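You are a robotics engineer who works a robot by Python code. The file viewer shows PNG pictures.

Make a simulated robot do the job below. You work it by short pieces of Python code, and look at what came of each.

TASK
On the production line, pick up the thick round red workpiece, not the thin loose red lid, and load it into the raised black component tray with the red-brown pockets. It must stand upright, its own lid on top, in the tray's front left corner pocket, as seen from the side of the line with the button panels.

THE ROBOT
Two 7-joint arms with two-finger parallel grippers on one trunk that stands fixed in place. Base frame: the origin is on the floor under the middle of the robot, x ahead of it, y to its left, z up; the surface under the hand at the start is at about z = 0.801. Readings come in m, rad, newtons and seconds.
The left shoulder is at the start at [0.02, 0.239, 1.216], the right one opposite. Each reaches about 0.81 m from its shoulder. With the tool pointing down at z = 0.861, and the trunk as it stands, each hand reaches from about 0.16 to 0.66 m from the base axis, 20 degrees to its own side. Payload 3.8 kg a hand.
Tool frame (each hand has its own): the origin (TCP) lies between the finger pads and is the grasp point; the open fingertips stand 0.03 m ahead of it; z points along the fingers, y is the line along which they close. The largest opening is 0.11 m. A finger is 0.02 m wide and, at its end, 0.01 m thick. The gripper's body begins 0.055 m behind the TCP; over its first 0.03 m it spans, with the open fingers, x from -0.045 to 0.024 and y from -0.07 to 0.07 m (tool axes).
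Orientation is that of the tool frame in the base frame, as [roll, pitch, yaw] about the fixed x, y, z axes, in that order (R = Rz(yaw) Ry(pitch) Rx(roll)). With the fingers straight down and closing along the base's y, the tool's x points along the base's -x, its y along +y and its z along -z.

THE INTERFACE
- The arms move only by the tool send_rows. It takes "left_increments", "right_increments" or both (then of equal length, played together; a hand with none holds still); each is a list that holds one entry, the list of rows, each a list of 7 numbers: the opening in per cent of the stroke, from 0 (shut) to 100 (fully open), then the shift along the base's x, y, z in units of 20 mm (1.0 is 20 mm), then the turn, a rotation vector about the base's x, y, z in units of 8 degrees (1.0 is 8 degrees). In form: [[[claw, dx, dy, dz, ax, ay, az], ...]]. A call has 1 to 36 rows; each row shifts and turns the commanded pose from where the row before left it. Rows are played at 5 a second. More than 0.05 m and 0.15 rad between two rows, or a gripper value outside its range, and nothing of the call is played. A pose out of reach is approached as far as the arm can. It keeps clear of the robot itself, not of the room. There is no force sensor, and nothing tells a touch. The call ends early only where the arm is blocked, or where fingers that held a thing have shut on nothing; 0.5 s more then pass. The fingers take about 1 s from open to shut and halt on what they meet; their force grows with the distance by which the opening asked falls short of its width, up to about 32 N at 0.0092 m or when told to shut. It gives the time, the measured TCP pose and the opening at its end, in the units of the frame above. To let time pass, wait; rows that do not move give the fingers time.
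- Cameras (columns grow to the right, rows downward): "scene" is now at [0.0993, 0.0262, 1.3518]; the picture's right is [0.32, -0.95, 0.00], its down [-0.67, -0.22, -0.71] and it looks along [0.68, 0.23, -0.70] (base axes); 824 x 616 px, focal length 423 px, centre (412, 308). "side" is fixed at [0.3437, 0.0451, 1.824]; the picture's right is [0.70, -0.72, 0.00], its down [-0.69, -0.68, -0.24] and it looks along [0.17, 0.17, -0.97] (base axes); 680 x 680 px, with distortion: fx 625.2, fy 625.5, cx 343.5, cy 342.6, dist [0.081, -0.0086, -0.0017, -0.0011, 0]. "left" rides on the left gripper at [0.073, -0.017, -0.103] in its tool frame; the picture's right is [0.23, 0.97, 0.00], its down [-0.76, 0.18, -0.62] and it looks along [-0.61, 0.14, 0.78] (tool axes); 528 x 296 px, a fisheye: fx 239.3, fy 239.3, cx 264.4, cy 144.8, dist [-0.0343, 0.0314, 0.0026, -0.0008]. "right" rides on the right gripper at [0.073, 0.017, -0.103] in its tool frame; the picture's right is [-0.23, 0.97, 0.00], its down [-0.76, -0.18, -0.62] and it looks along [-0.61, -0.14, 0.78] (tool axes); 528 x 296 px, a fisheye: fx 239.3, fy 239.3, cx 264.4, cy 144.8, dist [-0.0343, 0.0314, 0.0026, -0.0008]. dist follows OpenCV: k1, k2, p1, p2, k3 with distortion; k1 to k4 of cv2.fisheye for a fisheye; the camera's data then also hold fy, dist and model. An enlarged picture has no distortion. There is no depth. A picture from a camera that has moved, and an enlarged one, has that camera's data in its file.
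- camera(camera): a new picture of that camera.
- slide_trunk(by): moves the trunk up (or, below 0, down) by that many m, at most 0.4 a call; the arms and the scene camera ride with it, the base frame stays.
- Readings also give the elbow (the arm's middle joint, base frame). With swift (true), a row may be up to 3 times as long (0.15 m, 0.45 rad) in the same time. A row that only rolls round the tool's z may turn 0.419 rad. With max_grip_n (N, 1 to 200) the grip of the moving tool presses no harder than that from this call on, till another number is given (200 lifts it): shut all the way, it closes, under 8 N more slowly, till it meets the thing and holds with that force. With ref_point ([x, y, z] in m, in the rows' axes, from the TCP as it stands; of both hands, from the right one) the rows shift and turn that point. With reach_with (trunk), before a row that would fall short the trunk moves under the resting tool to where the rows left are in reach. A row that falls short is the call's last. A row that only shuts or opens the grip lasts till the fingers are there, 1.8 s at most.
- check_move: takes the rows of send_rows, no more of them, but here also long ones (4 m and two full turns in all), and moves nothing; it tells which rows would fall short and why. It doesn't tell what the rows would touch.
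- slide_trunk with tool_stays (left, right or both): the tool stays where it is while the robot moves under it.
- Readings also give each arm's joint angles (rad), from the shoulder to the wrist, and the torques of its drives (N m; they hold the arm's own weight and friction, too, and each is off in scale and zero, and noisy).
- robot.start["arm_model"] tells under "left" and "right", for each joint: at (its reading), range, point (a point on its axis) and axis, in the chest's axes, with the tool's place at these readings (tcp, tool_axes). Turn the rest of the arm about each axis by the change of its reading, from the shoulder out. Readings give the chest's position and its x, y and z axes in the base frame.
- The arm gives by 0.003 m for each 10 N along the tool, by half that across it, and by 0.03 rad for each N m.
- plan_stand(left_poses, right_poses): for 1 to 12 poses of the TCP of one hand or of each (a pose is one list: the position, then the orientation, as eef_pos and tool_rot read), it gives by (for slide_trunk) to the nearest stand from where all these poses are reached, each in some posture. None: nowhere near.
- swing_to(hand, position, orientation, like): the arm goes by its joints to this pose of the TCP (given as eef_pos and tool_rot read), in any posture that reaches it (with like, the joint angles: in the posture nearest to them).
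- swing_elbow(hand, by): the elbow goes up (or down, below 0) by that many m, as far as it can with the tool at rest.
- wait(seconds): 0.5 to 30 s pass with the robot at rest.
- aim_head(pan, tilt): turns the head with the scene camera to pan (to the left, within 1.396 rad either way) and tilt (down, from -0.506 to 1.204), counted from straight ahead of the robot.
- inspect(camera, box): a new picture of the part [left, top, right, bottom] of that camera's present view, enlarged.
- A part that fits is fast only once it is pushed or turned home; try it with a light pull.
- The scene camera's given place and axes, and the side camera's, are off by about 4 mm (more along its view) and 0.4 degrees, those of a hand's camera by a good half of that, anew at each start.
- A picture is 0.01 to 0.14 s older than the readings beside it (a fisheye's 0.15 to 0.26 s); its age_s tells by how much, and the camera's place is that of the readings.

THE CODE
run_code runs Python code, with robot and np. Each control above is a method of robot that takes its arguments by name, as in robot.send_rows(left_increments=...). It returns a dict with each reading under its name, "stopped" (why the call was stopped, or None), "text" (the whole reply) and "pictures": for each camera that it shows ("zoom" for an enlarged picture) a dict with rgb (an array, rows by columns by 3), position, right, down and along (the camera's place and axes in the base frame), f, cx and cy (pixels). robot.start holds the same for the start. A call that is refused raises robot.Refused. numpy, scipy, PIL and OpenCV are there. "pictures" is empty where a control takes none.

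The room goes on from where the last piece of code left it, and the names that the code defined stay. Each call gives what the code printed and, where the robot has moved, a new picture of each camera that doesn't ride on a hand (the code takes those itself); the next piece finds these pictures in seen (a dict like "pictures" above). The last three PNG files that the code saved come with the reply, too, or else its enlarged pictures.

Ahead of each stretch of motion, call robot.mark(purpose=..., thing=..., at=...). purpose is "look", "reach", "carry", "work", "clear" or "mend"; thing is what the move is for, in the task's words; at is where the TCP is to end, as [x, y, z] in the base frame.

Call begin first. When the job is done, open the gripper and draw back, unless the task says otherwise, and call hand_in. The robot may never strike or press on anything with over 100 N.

Request:
begin()

```text
The code runs in /workdir/runs/start0.
t: 0.0
left_eef_pos: [0.4206, 0.4053, 1.1266]
left_tool_rot: [3.141, -0.001, -3.141]
left_finger_gap: 0.1097
left_joint angles: [-0.506, 2.197, 0.41, 1.742, 2.086, -1.319, 0.391]
left_joint torques: [11.58, 8.66, 6.73, -3.06, 0.0, -0.1, 0.02]
left_elbow: [0.1402, 0.4918, 1.3742]
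right_eef_pos: [0.421, 0.0008, 1.1294]
right_tool_rot: [-3.141, 0.0, 3.14]
right_finger_gap: 0.1101
right_joint angles: [1.6, 0.195, -1.286, 1.578, -1.539, 1.862, -1.752]
right_joint torques: [19.41, -0.07, 10.55, 0.61, 0.03, 0.12, 0.06]
right_elbow: [0.3406, -0.2748, 1.2335]
trunk travel left (down, up): [-0.313, 0.257]
chest position: [-0.0006, 0.0004, 1.2156]
chest axes: [[1.0, 0.0, 0.0], [0.0, 1.0, 0.0], [0.0, 0.0, 1.0]]
head pan, tilt: [0.323, 0.777]
at 0 s; pictures: scene, side
```

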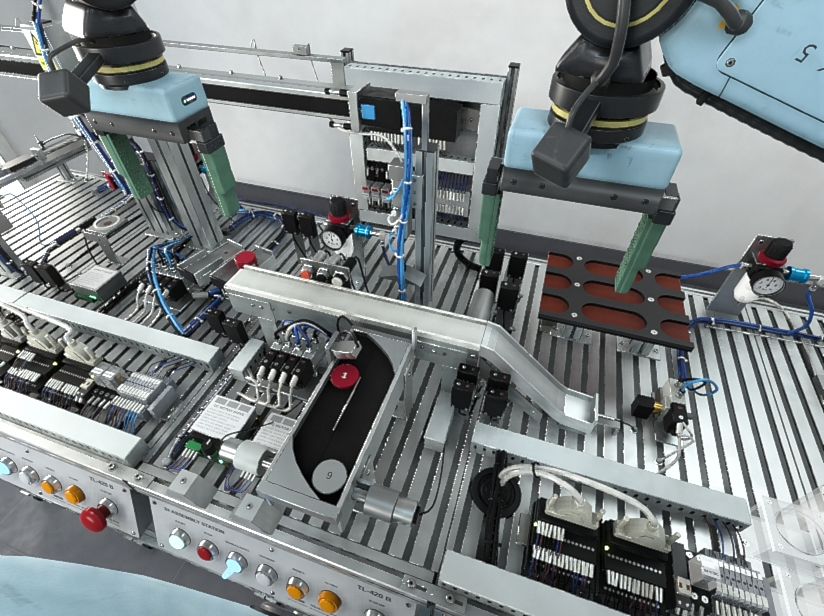

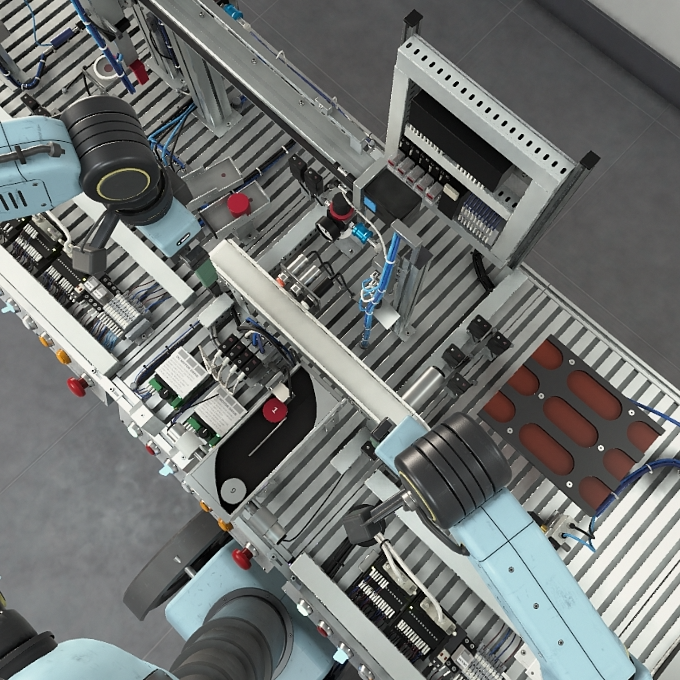

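```python
from PIL import Image
import cv2, json
print(robot.start.keys())
for k,v in robot.start['pictures'].items():
    print(k,{a:(b if a!='rgb' else b.shape) for a,b in v.items()})
print(robot.start['arm_model'])
z1=robot.inspect(camera='scene',box=[190,220,310,310])
z2=robot.inspect(camera='side',box=[180,150,300,270])
z3=robot.inspect(camera='scene',box=[520,230,720,380])
print(z1['text'])
for z in (z1,z2,z3): print({a:(b if a!='rgb' else b.shape) for a,b in z['pictures']['zoom'].items()})
```

```text
dict_keys(['stopped', 'text', 't', 'left_eef_pos', 'left_tool_rot', 'left_finger_gap', 'left_joint angles', 'left_joint torques', 'left_elbow', 'right_eef_pos', 'right_tool_rot', 'right_finger_gap', 'right_joint angles', 'right_joint torques', 'right_elbow', 'trunk travel left (down, up)', 'chest position', 'chest axes', 'head pan, tilt', 'pictures', 'arm_model'])
scene {'position': array([0.0993, 0.0262, 1.3518]), 'right': array([ 0.3174, -0.9483,  0.    ]), 'down': array([-0.6652, -0.2227, -0.7127]), 'along': array([ 0.6758,  0.2262, -0.7015]), 'f': 422.7, 'cx': 412.0, 'cy': 308.0, 'age_s': 0.037, 'rgb': (616, 824, 3)}
right {'position': array([0.3483, 0.0187, 1.2303]), 'right': array([0.2287, 0.9735, 0.0011]), 'down': array([ 0.7607, -0.1794,  0.6238]), 'along': array([ 0.6075, -0.1418, -0.7815]), 'f': 239.3, 'cx': 264.4, 'cy': 144.8, 'fy': 239.3, 'dist': array([-0.0343,  0.0314,  0.0026, -0.0008]), 'model': 'fisheye', 'age_s': 0.213, 'rgb': (296, 528, 3)}
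left {'position': array([0.3474, 0.3903, 1.2307]), 'right': array([-0.2283,  0.9736,  0.0019]), 'down': array([0.7614, 0.1774, 0.6237]), 'along': array([ 0.6068,  0.1438, -0.7817]), 'f': 239.3, 'cx': 264.4, 'cy': 144.8, 'fy': 239.3, 'dist': array([-0.0343,  0.0314,  0.0026, -0.0008]), 'model': 'fisheye', 'age_s': 0.192, 'rgb': (296, 528, 3)}
side {'position': array([0.3437, 0.0451, 1.824 ]), 'right': array([ 0.6981, -0.716 ,  0.    ]), 'down': array([-0.6949, -0.6775, -0.2412]), 'along': array([ 0.1727,  0.1684, -0.9705]), 'f': 625.2, 'cx': 343.5, 'cy': 342.6, 'fy': 625.5, 'dist': array([ 0.081 , -0.0086, -0.0017, -0.0011,  0.    ]), 'model': 'radial', 'age_s': 0.096, 'rgb': (680, 680, 3)}
{'left': {'at': [-0.50684, 2.19789, 0.40998, 1.74166, 2.08567, -1.31982, 0.39113], 'range': [[-1.15192, 2.96706], [-0.40143, 2.56563], [-2.56563, 2.56563], [0.03491, 2.51327], [-2.86234, 2.86234], [-2.00713, 2.00713], [-3.00197, 3.00197]], 'point': [[0.02, 0.1698, 0.0], [0.02, 0.2388, 0.0], [0.0476, 0.3171, 0.0496], [0.1402, 0.4929, 0.1606], [0.2387, 0.4803, 0.1511], [0.42, 0.4058, 0.1009], [0.42, 0.4058, 0.0459]], 'axis': [[0.0, -1.0, 0.0], [0.8743, 0.0, -0.4854], [-0.2849, -0.8097, -0.5131], [-0.0121, 0.5382, -0.8427], [-0.8961, 0.3682, 0.248], [-0.3803, -0.9249, -0.0009], [-0.0007, -0.0007, 1.0]], 'slides': [False, False, False, False, False, False, False], 'tcp': [0.4201, 0.4059, -0.0891], 'tool_axes': [[-1.0, -0.001, -0.0007], [-0.001, 1.0, 0.0007], [0.0007, 0.0007, -1.0]]}, 'right': {'at': [1.59977, 0.196, -1.28543, 1.57725, -1.53921, 1.86157, -1.75161], 'range': [[-1.15192, 2.96706], [-0.40143, 2.56563], [-2.56563, 2.56563], [0.03491, 2.51327], [-2.86234, 2.86234], [-2.00713, 2.00713], [-3.00197, 3.00197]], 'point': [[0.02, -0.1698, 0.0], [0.02, -0.2388, 0.0], [0.1148, -0.2576,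 0.0028], [0.3414, -0.2738, 0.0177], [0.3868, -0.1896, 0.0458], [0.4217, 0.0011, 0.1038], [0.4217, 0.0011, 0.0488]], 'axis': [[0.0, -1.0, 0.0], [0.029, 0.0, -0.9996], [0.9804, -0.1947, 0.0284], [-0.0826, -0.2761, 0.9576], [0.1724, 0.9424, 0.2866], [-0.9837, 0.1799, 0.0], [0.0, 0.0, -1.0]], 'slides': [False, False, False, False, False, False, False], 'tcp': [0.4217, 0.0011, -0.0862], 'tool_axes': [[-1.0, 0.0001, 0.0], [0.0001, 1.0, 0.0], [0.0, 0.0, -1.0]]}}
6.84 times; it has an f, cx and cy of its own
{'position': array([0.0993, 0.0262, 1.3518]), 'right': array([ 0.3174, -0.9483,  0.    ]), 'down': array([-0.6652, -0.2227, -0.7127]), 'along': array([ 0.6758,  0.2262, -0.7015]), 'f': 2893.2, 'cx': 1520.8, 'cy': 602.3, 'age_s': 0.037, 'rgb': (616, 824, 3)}
{'position': array([0.3437, 0.0451, 1.824 ]), 'right': array([ 0.6981, -0.716 ,  0.    ]), 'down': array([-0.6949, -0.6775, -0.2412]), 'along': array([ 0.1727,  0.1684, -0.9705]), 'f': 3566.9, 'cx': 925.3, 'cy': 1089.1, 'age_s': 0.096, 'rgb': (680, 680, 3)}
{'position': array([0.0993, 0.0262, 1.3518]), 'right': array([ 0.3174, -0.9483,  0.    ]), 'down': array([-0.6652, -0.2227, -0.7127]), 'along': array([ 0.6758,  0.2262, -0.7015]), 'f': 1735.9, 'cx': -442.2, 'cy': 320.3, 'age_s': 0.037, 'rgb': (616, 824, 3)}
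at 0 s; pictures: 002_zoom.png, 003_zoom.png, 004_zoom.png
```

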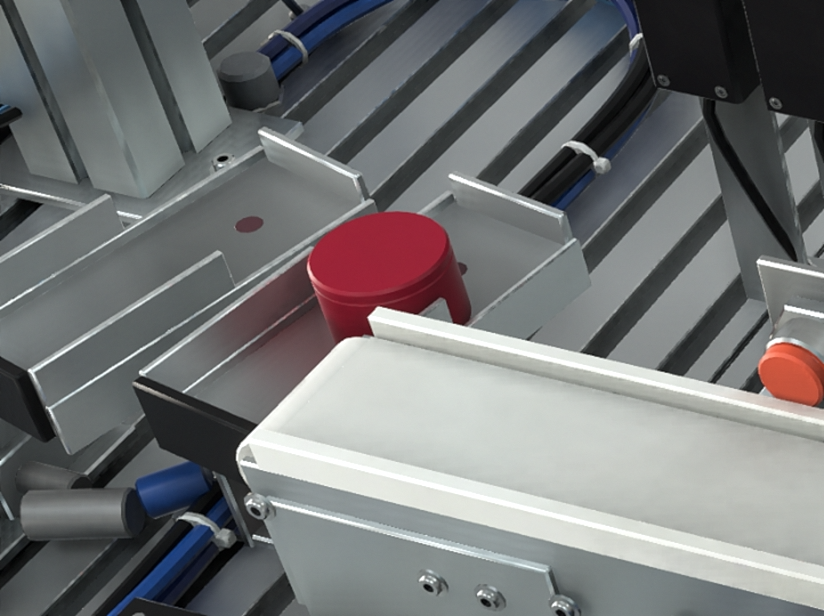

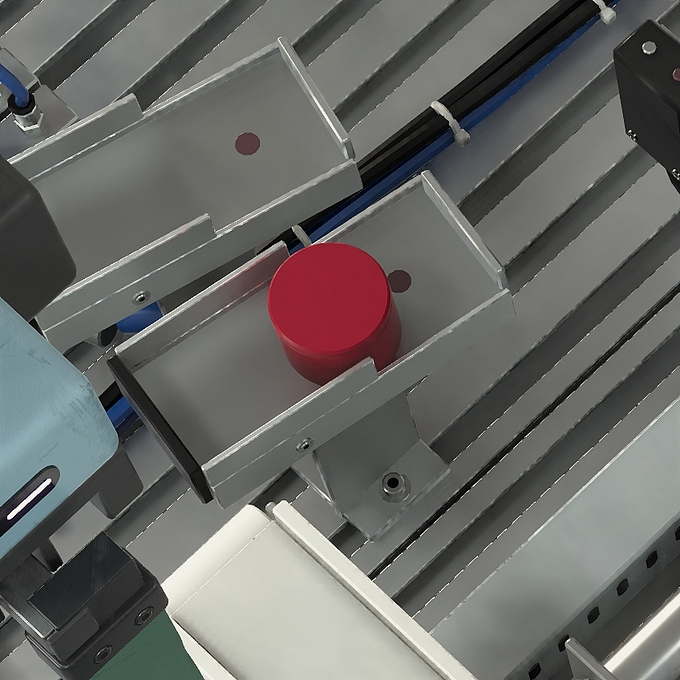

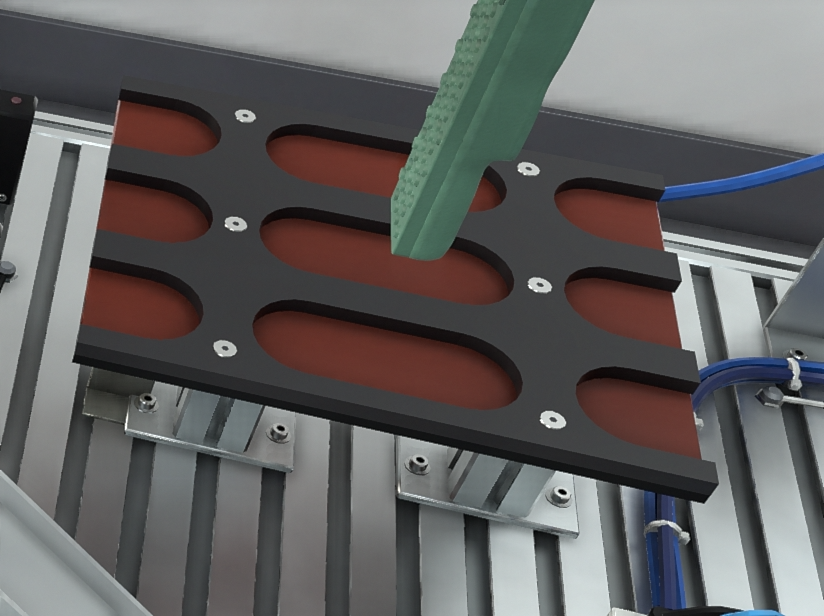

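```python
Z={'w_scene':z1['pictures']['zoom'],'w_side':z2['pictures']['zoom'],'t_scene':z3['pictures']['zoom']}
Z['t_side']=robot.inspect(camera='side',box=[470,320,680,530])['pictures']['zoom']
Z['l0']=robot.camera(camera='left')['pictures']['left']
Z['r0']=robot.camera(camera='right')['pictures']['right']
def sv(p,name,s=1):
    im=Image.fromarray(p['rgb'])
    if s!=1: im=im.resize((int(im.width*s),int(im.height*s)),Image.LANCZOS)
    im.save(name)
sv(Z['t_side'],'a.png');sv(Z['l0'],'b.png',2);sv(Z['r0'],'c.png',2)
```

```text
at 0 s; pictures: a.png, b.png, c.png
```

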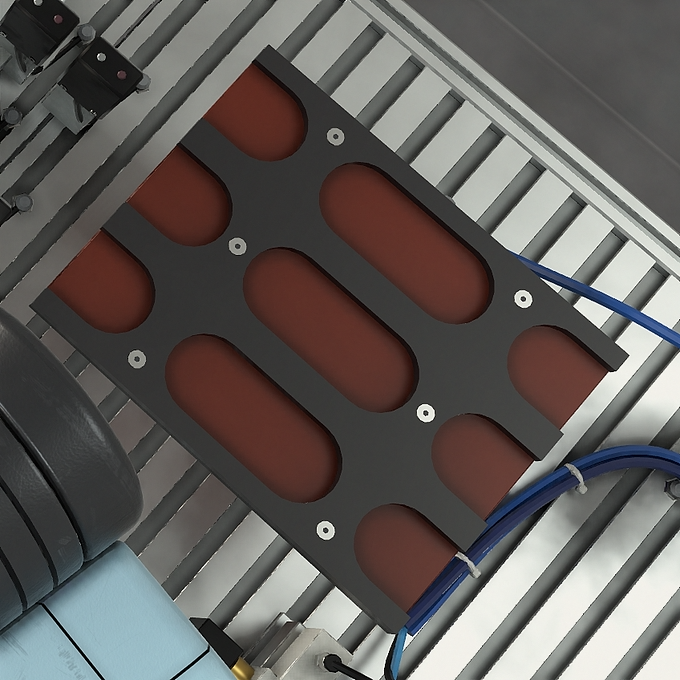

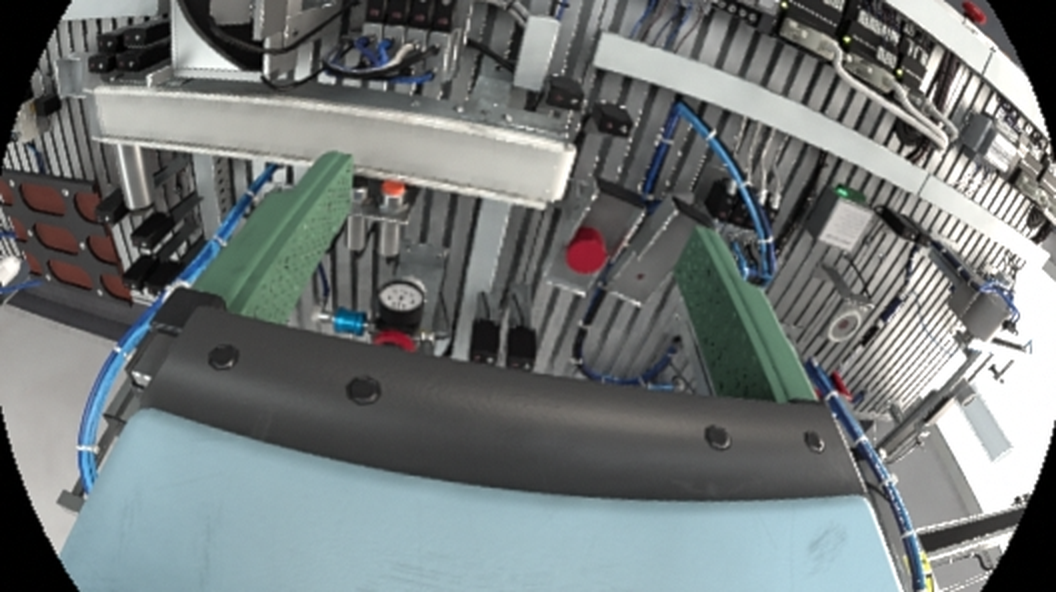

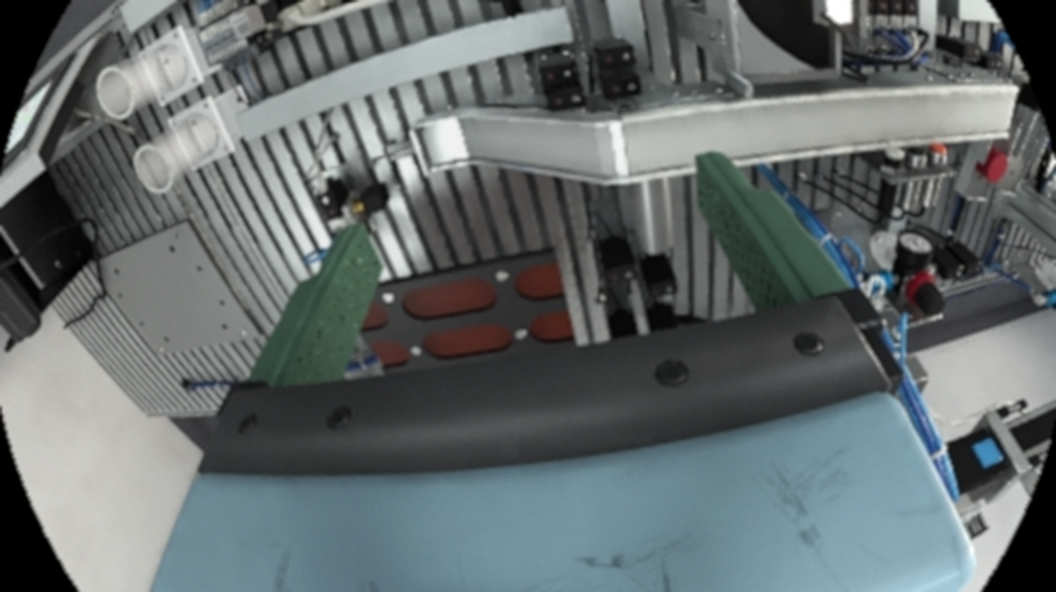

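```python
def ray(p,u,v):
    fx=p['f'];fy=p.get('fy',fx)
    K=np.array([[fx,0,p['cx']],[0,fy,p['cy']],[0,0,1.]])
    pt=np.array([[[u,v]]],float)
    if p.get('model')=='fisheye':
        n=cv2.fisheye.undistortPoints(pt,K,np.array(p['dist'],float))[0,0]
    elif 'dist' in p:
        n=cv2.undistortPoints(pt,K,np.array(p['dist'],float))[0,0]
    else: n=np.array([(u-p['cx'])/fx,(v-p['cy'])/fy])
    d=n[0]*np.array(p['right'])+n[1]*np.array(p['down'])+np.array(p['along'])
    return np.array(p['position']),d/np.linalg.norm(d)
def proj(p,X):
    X=np.atleast_2d(np.array(X,float))-p['position']
    c=np.stack([X@p['right'],X@p['down'],X@p['along']],1)
    fx=p['f'];fy=p.get('fy',fx)
    K=np.array([[fx,0,p['cx']],[0,fy,p['cy']],[0,0,1.]])
    if p.get('model')=='fisheye':
        return cv2.fisheye.projectPoints(c[None],np.zeros(3),np.zeros(3),K,np.array(p['dist'],float))[0][0]
    return cv2.projectPoints(c,np.zeros(3),np.zeros(3),K,np.array(p.get('dist',np.zeros(5)),float))[0][:,0]
def tri(*obs):
    A=np.zeros((3,3));b=np.zeros(3);rs=[]
    for p,u,v in obs:
        o,d=ray(p,u,v);M=np.eye(3)-np.outer(d,d);A+=M;b+=M@o;rs.append((o,M))
    X=np.linalg.solve(A,b)
    return X.round(4),[round(float(np.linalg.norm(M@(X-o))),4) for o,M in rs]
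def onz(p,u,v,z):
    o,d=ray(p,u,v);return (o+d*(z-o[2])/d[2]).round(4)
S=robot.start['pictures']
for a,b in [((225,348),(137,359)),((235,224),(237,246)),((245,116),(336,136)),((552,420),(326,530)),((539,285),(426,413)),((528,169),(523,298)),((73,358),(32,305)),((717,482),(398,634))]:
    print(tri((Z['t_scene'],*a),(Z['t_side'],*b)))
print('wp top',tri((Z['w_scene'],379,252),(Z['w_side'],329,297)))
print('wp top',tri((Z['w_scene'],379,252),(Z['w_side'],329,297),(Z['l0'],293,127.5)))
for n,a,b in [('dot2',(249,224),(247,143)),('dot1',(457,269),(399,281)),('farwall L top',(452,175),(425,172)),('farwall R top',(565,213),(500,277)),('near L',(137,376),(112,352)),('R wall step',(441,299),(369,358)),('conv corner',(375,309),(275,503)),('chute2 step',(219,252),(209,214))]:
    print(n,tri((Z['w_scene'],*a),(Z['w_side'],*b)))
Z['l0z']=robot.inspect(camera='left',box=[245,80,365,170])['pictures']['zoom']
Z['r0z']=robot.inspect(camera='right',box=[200,100,360,190])['pictures']['zoom']
Z['post']=robot.inspect(camera='scene',box=[300,60,560,330])['pictures']['zoom']
```

```text
(array([ 0.5785, -0.0598,  0.9178]), [0.0003, 0.0003])
(array([ 0.6483, -0.0594,  0.9174]), [0.0006, 0.0006])
(array([ 0.7186, -0.0595,  0.917 ]), [0.0009, 0.0009])
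(array([ 0.5799, -0.1669,  0.9163]), [0.0002, 0.0002])
(array([ 0.6495, -0.1666,  0.9167]), [0.0005, 0.0005])
(array([ 0.7195, -0.1663,  0.9166]), [0.001, 0.001])
(array([ 0.5664, -0.011 ,  0.9086]), [0.0, 0.0])
(array([ 0.5678, -0.2165,  0.9162]), [0.0, 0.0])
wp top (array([0.555 , 0.4818, 0.9071]), [0.002, 0.002])
wp top (array([0.5567, 0.4862, 0.9026]), [0.0038, 0.0016, 0.0029])
dot2 (array([0.5772, 0.5448, 0.8847]), [0.0023, 0.0023])
dot1 (array([0.5776, 0.4812, 0.8851]), [0.0024, 0.0024])
farwall L top (array([0.6044, 0.4974, 0.8928]), [0.0019, 0.0019])
farwall R top (array([0.5955, 0.4566, 0.8963]), [0.002, 0.002])
near L (array([0.5027, 0.5173, 0.8989]), [0.002, 0.002])
R wall step (array([0.5517, 0.4641, 0.8991]), [0.0019, 0.0019])
conv corner (array([0.495 , 0.4292, 0.9479]), [0.0022, 0.0022])
chute2 step (array([0.5508, 0.5292, 0.8984]), [0.0019, 0.0019])
at 0 s; pictures: 008_zoom.png, 009_zoom.png, 010_zoom.png
```

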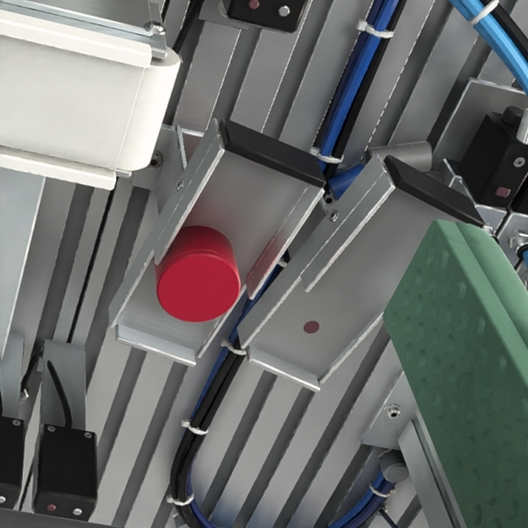

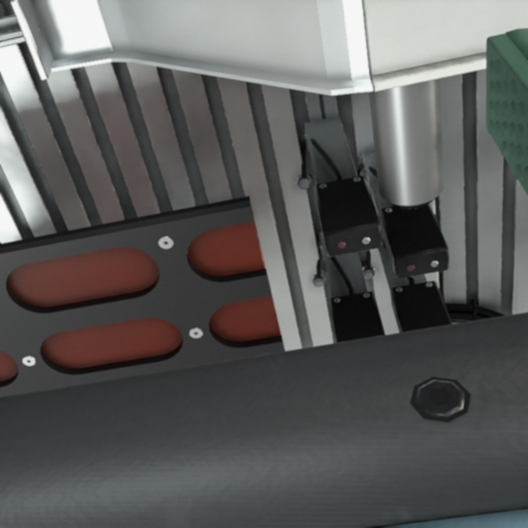

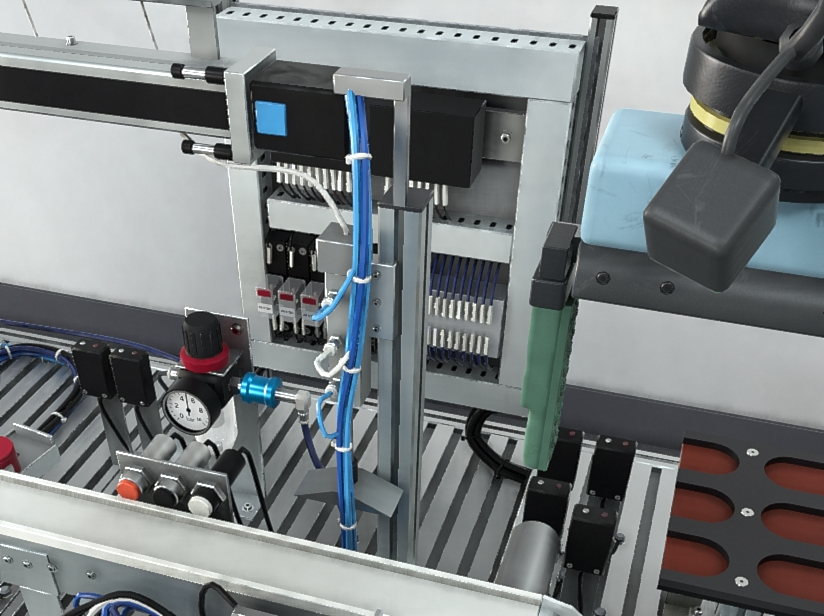

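```python
Z['post_side']=robot.inspect(camera='side',box=[270,130,490,350])['pictures']['zoom']
Z['g_scene']=robot.inspect(camera='scene',box=[60,20,380,300])['pictures']['zoom']
Z['g_side']=robot.inspect(camera='side',box=[100,0,380,280])['pictures']['zoom']
```

```text
at 0 s; pictures: 011_zoom.png, 012_zoom.png, 013_zoom.png
```

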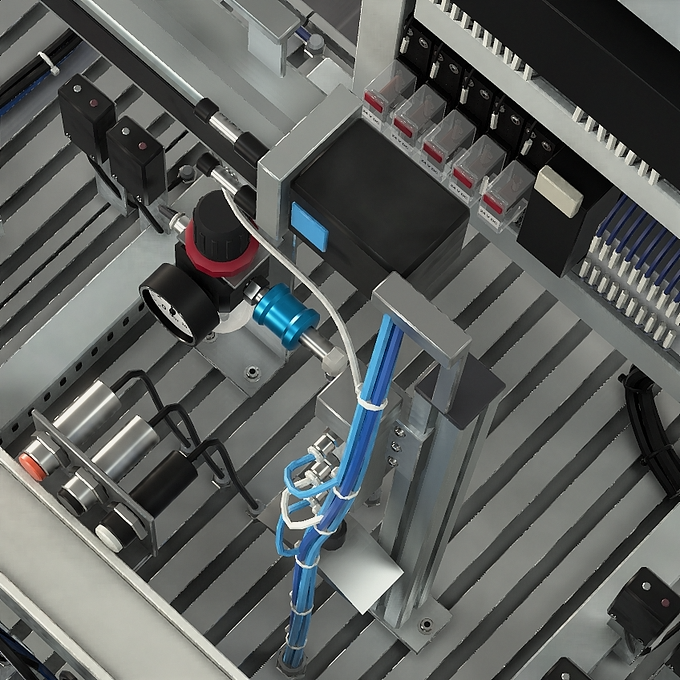

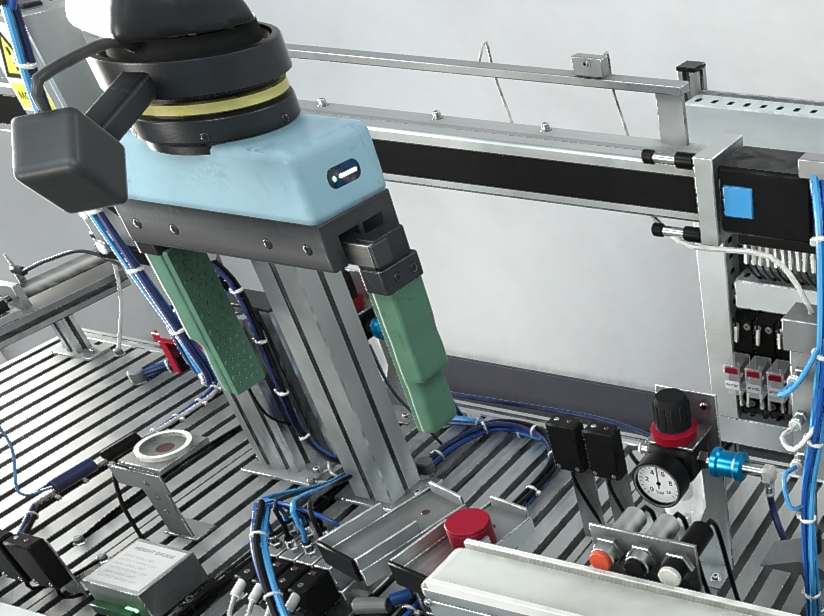

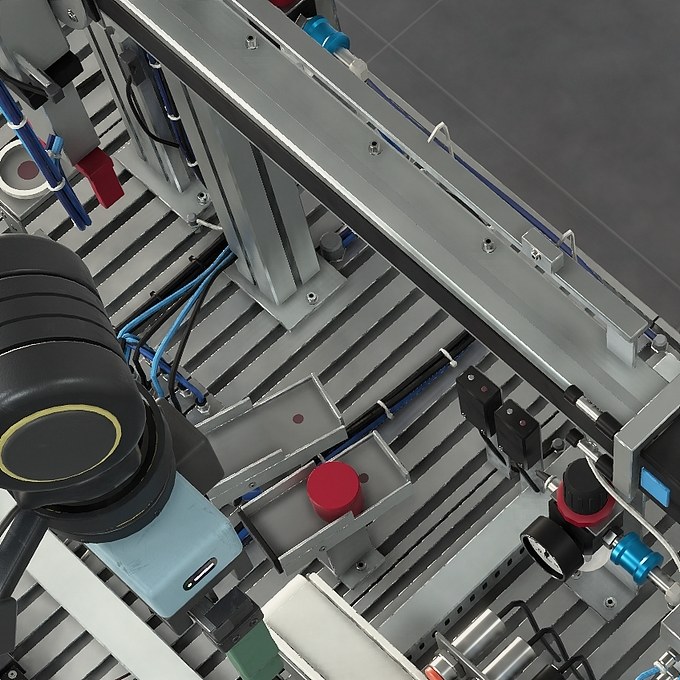

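```python
for n,a,b in [('post top FL',(334,73),(373,292)),('post top FR',(403,81),(452,358)),('post cap FR',(424,211),(462,427)),('blue sq',(271,119),(310,228)),('knob top',(200,322),(224,214)),('tie top',(357,157),(371,406)),('tie 2',(358,281),(345,496)),('tie bottom',(346,527),(296,645)),('orange',(128,490),(30,466)),('gauge',(188,410),(168,314)),('sensor1',(91,347),(85,97)),('plate',(226,68),(258,158)),('hose loop',(315,318),(288,475)),('hose loop2',(319,365),(283,510))]:
    print(n,tri((Z['post'],*a),(Z['post_side'],*b)))
for n,a,b in [('beam screw',(545,127),(488,244)),('beam screw',(436,115),(374,147)),('beam screw',(321,102),(251,42)),('col base',(388,510),(278,307)),('sens',(648,157),(571,393))]:
    print(n,tri((Z['g_scene'],*a),(Z['g_side'],*b)))
for z in (1.12,1.14,1.16): print(onz(Z['g_side'],400,255,z),onz(Z['g_side'],250,120,z))
from scipy.spatial.transform import Rotation as Rot
from scipy.optimize import least_squares
AM=robot.start['arm_model']
def fk(hand,q,chest=np.array([0,0,1.2156])):
    m=AM[hand];R=np.eye(3);t=np.zeros(3);pts=[]
    for i in range(7):
        p=np.array(m['point'][i]);a=np.array(m['axis'][i]);a=a/np.linalg.norm(a)
        pts.append(R@p+t+chest)
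        Ri=Rot.from_rotvec(a*(q[i]-m['at'][i])).as_matrix()
        t=R@(p-Ri@p)+t;R=R@Ri
    return R@np.array(m['tcp'])+t+chest,R@np.array(m['tool_axes']).T,np.array(pts)
print(fk('left',AM['left']['at']))
```

```text
post top FL (array([0.5881, 0.2103, 1.1875]), [0.0008, 0.0008])
post top FR (array([0.5892, 0.1737, 1.1871]), [0.0003, 0.0003])
post cap FR (array([0.5977, 0.164 , 1.1183]), [0.0018, 0.0018])
blue sq (array([0.6029, 0.2535, 1.1552]), [0.0008, 0.0008])
knob top (array([0.6433, 0.3384, 0.9917]), [0.0009, 0.0009])
tie top (array([0.5663, 0.1894, 1.1561]), [0.0006, 0.0006])
tie 2 (array([0.5516, 0.184 , 1.096 ]), [0.0009, 0.0009])
tie bottom (array([0.5261, 0.1821, 0.9389]), [0.0035, 0.0035])
orange (array([0.4999, 0.3263, 0.9525]), [0.0015, 0.0015])
gauge (array([0.604 , 0.337 , 0.9422]), [0.002, 0.002])
sensor1 (array([0.6601, 0.4507, 0.9394]), [0.0027, 0.0027])
plate (array([0.6007, 0.2778, 1.1797]), [0.0018, 0.0018])
hose loop (array([0.5496, 0.2106, 1.07  ]), [0.0004, 0.0004])
hose loop2 (array([0.5442, 0.2072, 1.0431]), [0.0004, 0.0004])
beam screw (array([0.6323, 0.3928, 1.1742]), [0.0017, 0.0017])
beam screw (array([0.6315, 0.4708, 1.1743]), [0.0019, 0.0019])
beam screw (array([0.6307, 0.5581, 1.1746]), [0.0021, 0.0021])
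col base (array([0.6478, 0.6647, 0.8076]), [0.0008, 0.0008])
sens (array([0.6034, 0.3087, 1.174 ]), [0.0017, 0.0017])
[0.619  0.4517 1.12  ] [0.62   0.5677 1.12  ]
[0.6112 0.4402 1.14  ] [0.6122 0.5528 1.14  ]
[0.6034 0.4286 1.16  ] [0.6043 0.538  1.16  ]
(array([0.4201, 0.4059, 1.1265]), array([[-1.e+00, -1.e-03,  7.e-04],
       [-1.e-03,  1.e+00,  7.e-04],
       [-7.e-04,  7.e-04, -1.e+00]]), array([[0.02  , 0.1698, 1.2156],
       [0.02  , 0.2388, 1.2156],
       [0.0476, 0.3171, 1.2652],
       [0.1402, 0.4929, 1.3762],
       [0.2387, 0.4803, 1.3667],
       [0.42  , 0.4058, 1.3165],
       [0.42  , 0.4058, 1.2615]]))
at 0 s; pictures: none, as the robot has not moved
```

```python
def crop(p,box,s,name,grid=None,pts=None):
    l,t,r,b=box
    im=cv2.resize(p['rgb'][t:b,l:r],None,fx=s,fy=s,interpolation=cv2.INTER_CUBIC).copy()
    if grid:
        for x in range((l//grid+1)*grid,r,grid):
            X=int((x-l+.5)*s);cv2.line(im,(X,0),(X,8),(255,255,0),1);cv2.putText(im,str(x),(X-12,20),0,.4,(255,255,0),1)
        for y in range((t//grid+1)*grid,b,grid):
            Y=int((y-t+.5)*s);cv2.line(im,(0,Y),(8,Y),(255,255,0),1);cv2.putText(im,str(y),(10,Y+4),0,.4,(255,255,0),1)
    if pts is not None:
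        for u,v in pts: cv2.circle(im,(int(round((u-l+.5)*s-.5)),int(round((v-t+.5)*s-.5))),1,(0,255,0),-1)
    Image.fromarray(im).save(name)
crop(Z['l0z'],(95,105,345,400),3.5,'a.png',20)
crop(Z['w_side'],(90,150,530,520),2.3,'b.png',20)
crop(Z['w_scene'],(260,150,610,400),3,'c.png',20)
```

```text
at 0 s; pictures: a.png, b.png, c.png
```

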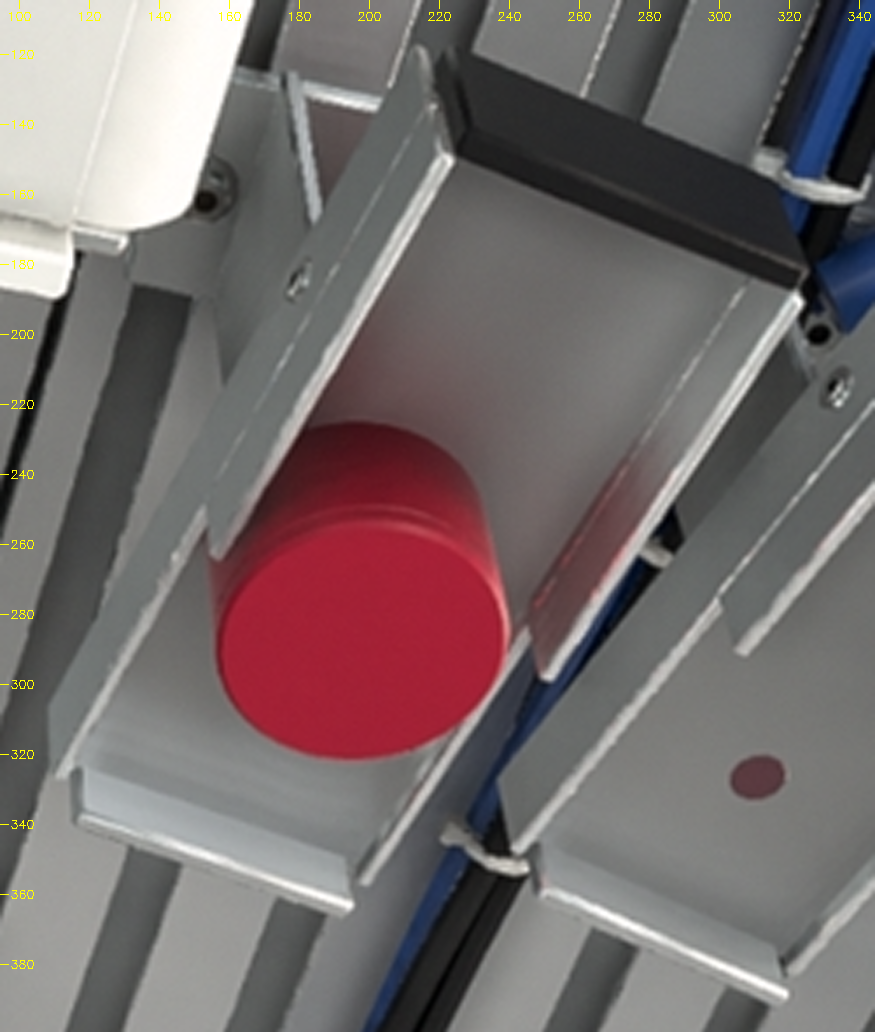

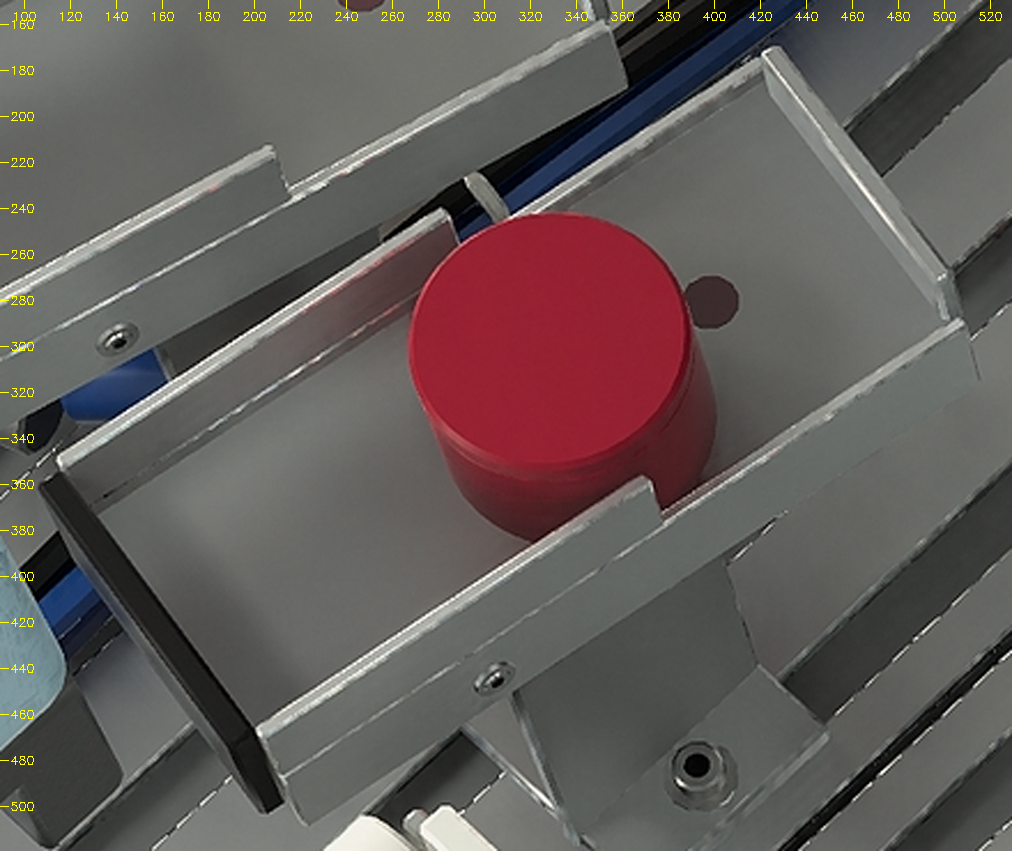

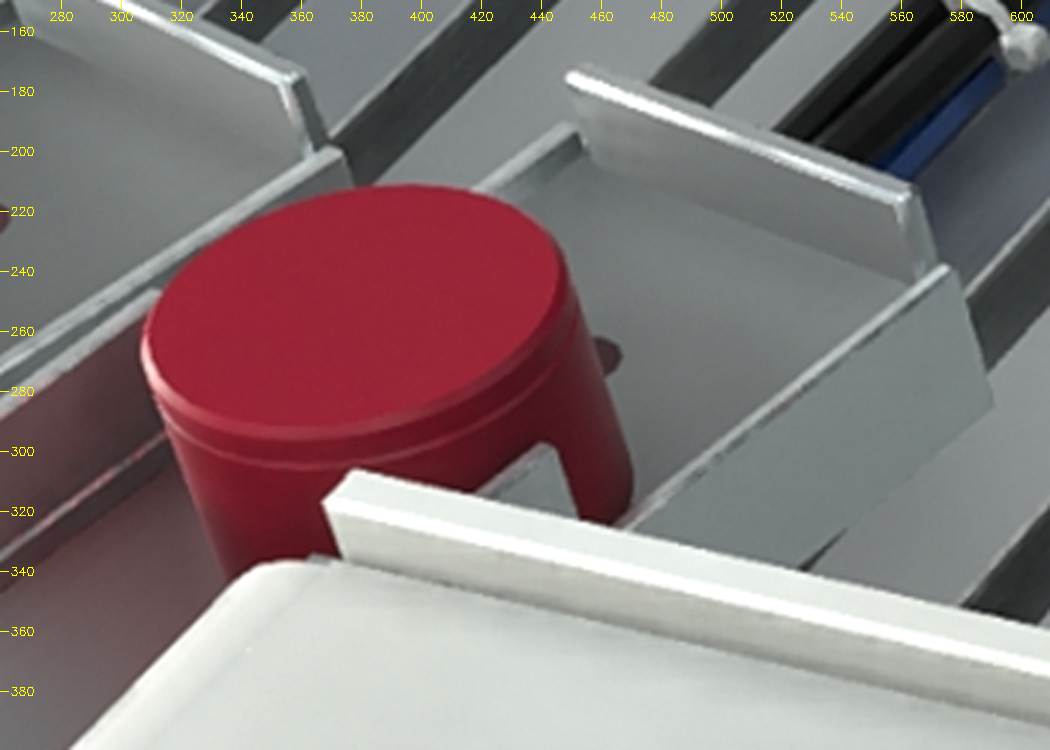

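```python
Z['l0t']=robot.inspect(camera='left',box=[0,80,80,160])['pictures']['zoom']
Z['r0w']=robot.inspect(camera='right',box=[448,50,528,130])['pictures']['zoom']
Z['lf_scene']=robot.inspect(camera='scene',box=[80,90,260,230])['pictures']['zoom']
```

```text
at 0 s; pictures: 014_zoom.png, 015_zoom.png, 016_zoom.png
```

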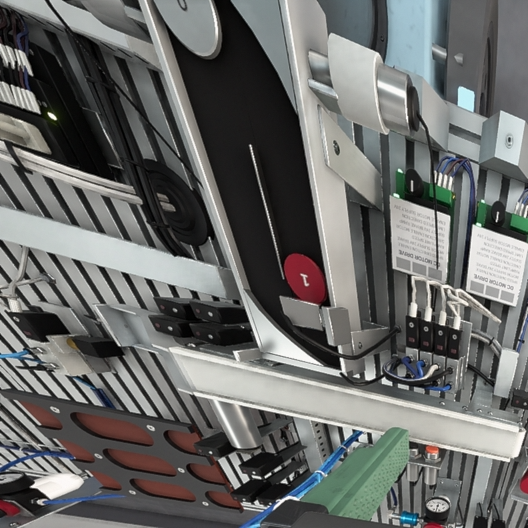

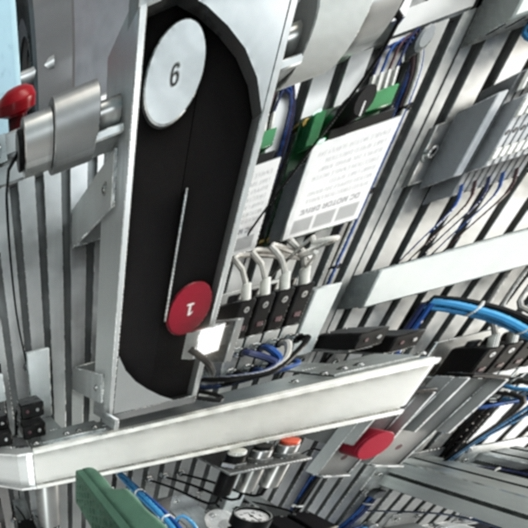

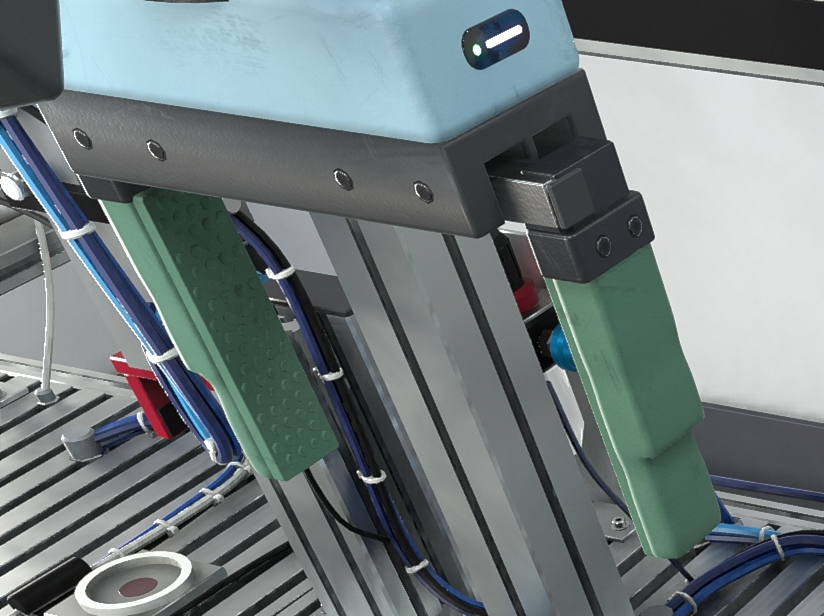

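```python
CAM={'w_scene':'scene','t_scene':'scene','post':'scene','g_scene':'scene','lf_scene':'scene','w_side':'side','t_side':'side','post_side':'side','g_side':'side','l0':'left','l0z':'left','l0t':'left','r0':'right','r0z':'right','r0w':'right'}
for k in ('l0','l0z','l0t','r0','r0w'): print(k,{a:b for a,b in Z[k].items() if a!='rgb'})
def TR(r,h): return np.array(r[h+'_eef_pos']),Rot.from_euler('xyz',r[h+'_tool_rot']).as_matrix()
# mount frame (axes of un-zoomed camera) per picture
def axes(p): return np.stack([p['right'],p['down'],p['along']],1)
MF={k:axes(S[c]) for k,c in CAM.items()}
PTS={
'dot2':{'l0z':(310.8,326.5),'w_side':(247,143),'w_scene':(249,224)},
'Rstep':{'l0z':(156.8,263.4),'w_side':(370.8,358.2),'w_scene':(441.5,298.5)},
'Lstep':{'l0z':(250.8,297.9),'w_side':(282.5,241.7),'w_scene':(310.2,247.2)},
'farL':{'l0z':(194.5,363.4),'w_side':(425.2,172.1),'w_scene':(451.8,173.8)},
'farR':{'l0z':(116.5,338.5),'w_side':(500.4,269.1),'w_scene':(562.2,213.5)},
'Rfar':{'l0z':(112.2,326.2),'w_side':(506.9,289.5),'w_scene':(573.8,238.8)},
'Lnear':{'l0z':(322.2,189.1),'w_side':(115.6,350.4),'w_scene':(139,374)},
'Rnear':{'l0z':(222.2,149.1),'w_side':(203.4,468.6)},
'ss1':{'l0z':(179.4,184.8),'w_side':(304.7,445.2)},
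'ss2':{'l0z':(333.6,215.4),'w_side':(140.8,297.8)},
'bs':{'l0z':(153.4,161.9),'w_side':(392.5,482.5)},
'c2step':{'l0z':(306.5,290.8),'w_side':(207.3,214.3),'w_scene':(219,252)},
'colscrew':{'l0z':(393,411),'g_side':(311,297),'w_scene':(222,159)},
'wtop':{'l0z':(198,287),'w_side':(328.3,297.5),'w_scene':(378,253),'r0w':(375,444)},
'tFL':{'t_scene':(225,348),'t_side':(137,359),'r0z':(166,242),'l0t':(151,428)},
'tML':{'t_scene':(235,224),'t_side':(237,246),'r0z':(196,333),'l0t':(166,450)},
'tBL':{'t_scene':(245,116),'t_side':(336,136),'l0t':(180,469)},
'tFR':{'t_scene':(552,420),'t_side':(326,530),'l0t':(65,408)},
'tMR':{'t_scene':(539,285),'t_side':(426,413),'r0z':(29,360)},
'tBR':{'t_scene':(528,169),'t_side':(523,298)},
'orange':{'post':(128,490),'post_side':(30,466),'l0t':(432,450),'r0w':(290,441)},
'bluesq':{'post':(271,119),'post_side':(310,228)},
'bscrew1':{'g_scene':(545,125),'g_side':(488,243)},
'bscrew3':{'g_scene':(321,100),'g_side':(251,41)},
}
for n in ('tFL','tML','tBL','tFR','tMR','tBR','orange'):
    X,_=tri(*[(Z[k],*uv) for k,uv in PTS[n].items() if k not in('l0t','r0w')]);print(n,X,proj(Z['l0t'],X))
```

```text
l0 {'position': array([0.3474, 0.3903, 1.2307]), 'right': array([-0.2283,  0.9736,  0.0019]), 'down': array([0.7614, 0.1774, 0.6237]), 'along': array([ 0.6068,  0.1438, -0.7817]), 'f': 239.3, 'cx': 264.4, 'cy': 144.8, 'fy': 239.3, 'dist': array([-0.0343,  0.0314,  0.0026, -0.0008]), 'model': 'fisheye', 'age_s': 0.192}
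l0z {'position': array([0.3474, 0.3903, 1.2307]), 'right': array([-0.2283,  0.9736,  0.0019]), 'down': array([0.7614, 0.1774, 0.6237]), 'along': array([ 0.6068,  0.1438, -0.7817]), 'f': 966.3, 'cx': 80.4, 'cy': 353.3, 'age_s': 0.192}
l0t {'position': array([0.3474, 0.3903, 1.2307]), 'right': array([-0.2283,  0.9736,  0.0019]), 'down': array([0.7614, 0.1774, 0.6237]), 'along': array([ 0.6068,  0.1438, -0.7817]), 'f': 233.9, 'cx': 501.5, 'cy': 501.5, 'age_s': 0.192}
r0 {'position': array([0.3483, 0.0187, 1.2303]), 'right': array([0.2287, 0.9735, 0.0011]), 'down': array([ 0.7607, -0.1794,  0.6238]), 'along': array([ 0.6075, -0.1418, -0.7815]), 'f': 239.3, 'cx': 264.4, 'cy': 144.8, 'fy': 239.3, 'dist': array([-0.0343,  0.0314,  0.0026, -0.0008]), 'model': 'fisheye', 'age_s': 0.213}
r0w {'position': array([0.3483, 0.0187, 1.2303]), 'right': array([0.2287, 0.9735, 0.0011]), 'down': array([ 0.7607, -0.1794,  0.6238]), 'along': array([ 0.6075, -0.1418, -0.7815]), 'f': 255.7, 'cx': -20.4, 'cy': 548.0, 'age_s': 0.213}
tFL [ 0.5782 -0.0592  0.915 ] [[145.10829307 428.24172159]]
tML [ 0.6487 -0.0593  0.9138] [[177.32348989 470.8161224 ]]
tBL [ 0.7186 -0.0595  0.917 ] [[199.8801223  505.64010198]]
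tFR [ 0.5799 -0.1669  0.9163] [[ 46.87524611 411.58191801]]
tMR [ 0.6507 -0.167   0.9113] [[ 96.35808531 457.08385953]]
tBR [ 0.7195 -0.1663  0.9166] [[126.42316748 494.7283426 ]]
orange [0.4999 0.3263 0.9525] [[425.56504892 448.03828746]]
at 0 s; pictures: none, as the robot has not moved
```

```python
crop(Z['l0t'],(0,380,260,528),4,'a.png',20)
crop(Z['l0t'],(300,400,528,528),4,'b.png',20)
crop(Z['r0w'],(200,380,440,528),4,'c.png',20)
```

```text
at 0 s; pictures: a.png, b.png, c.png
```

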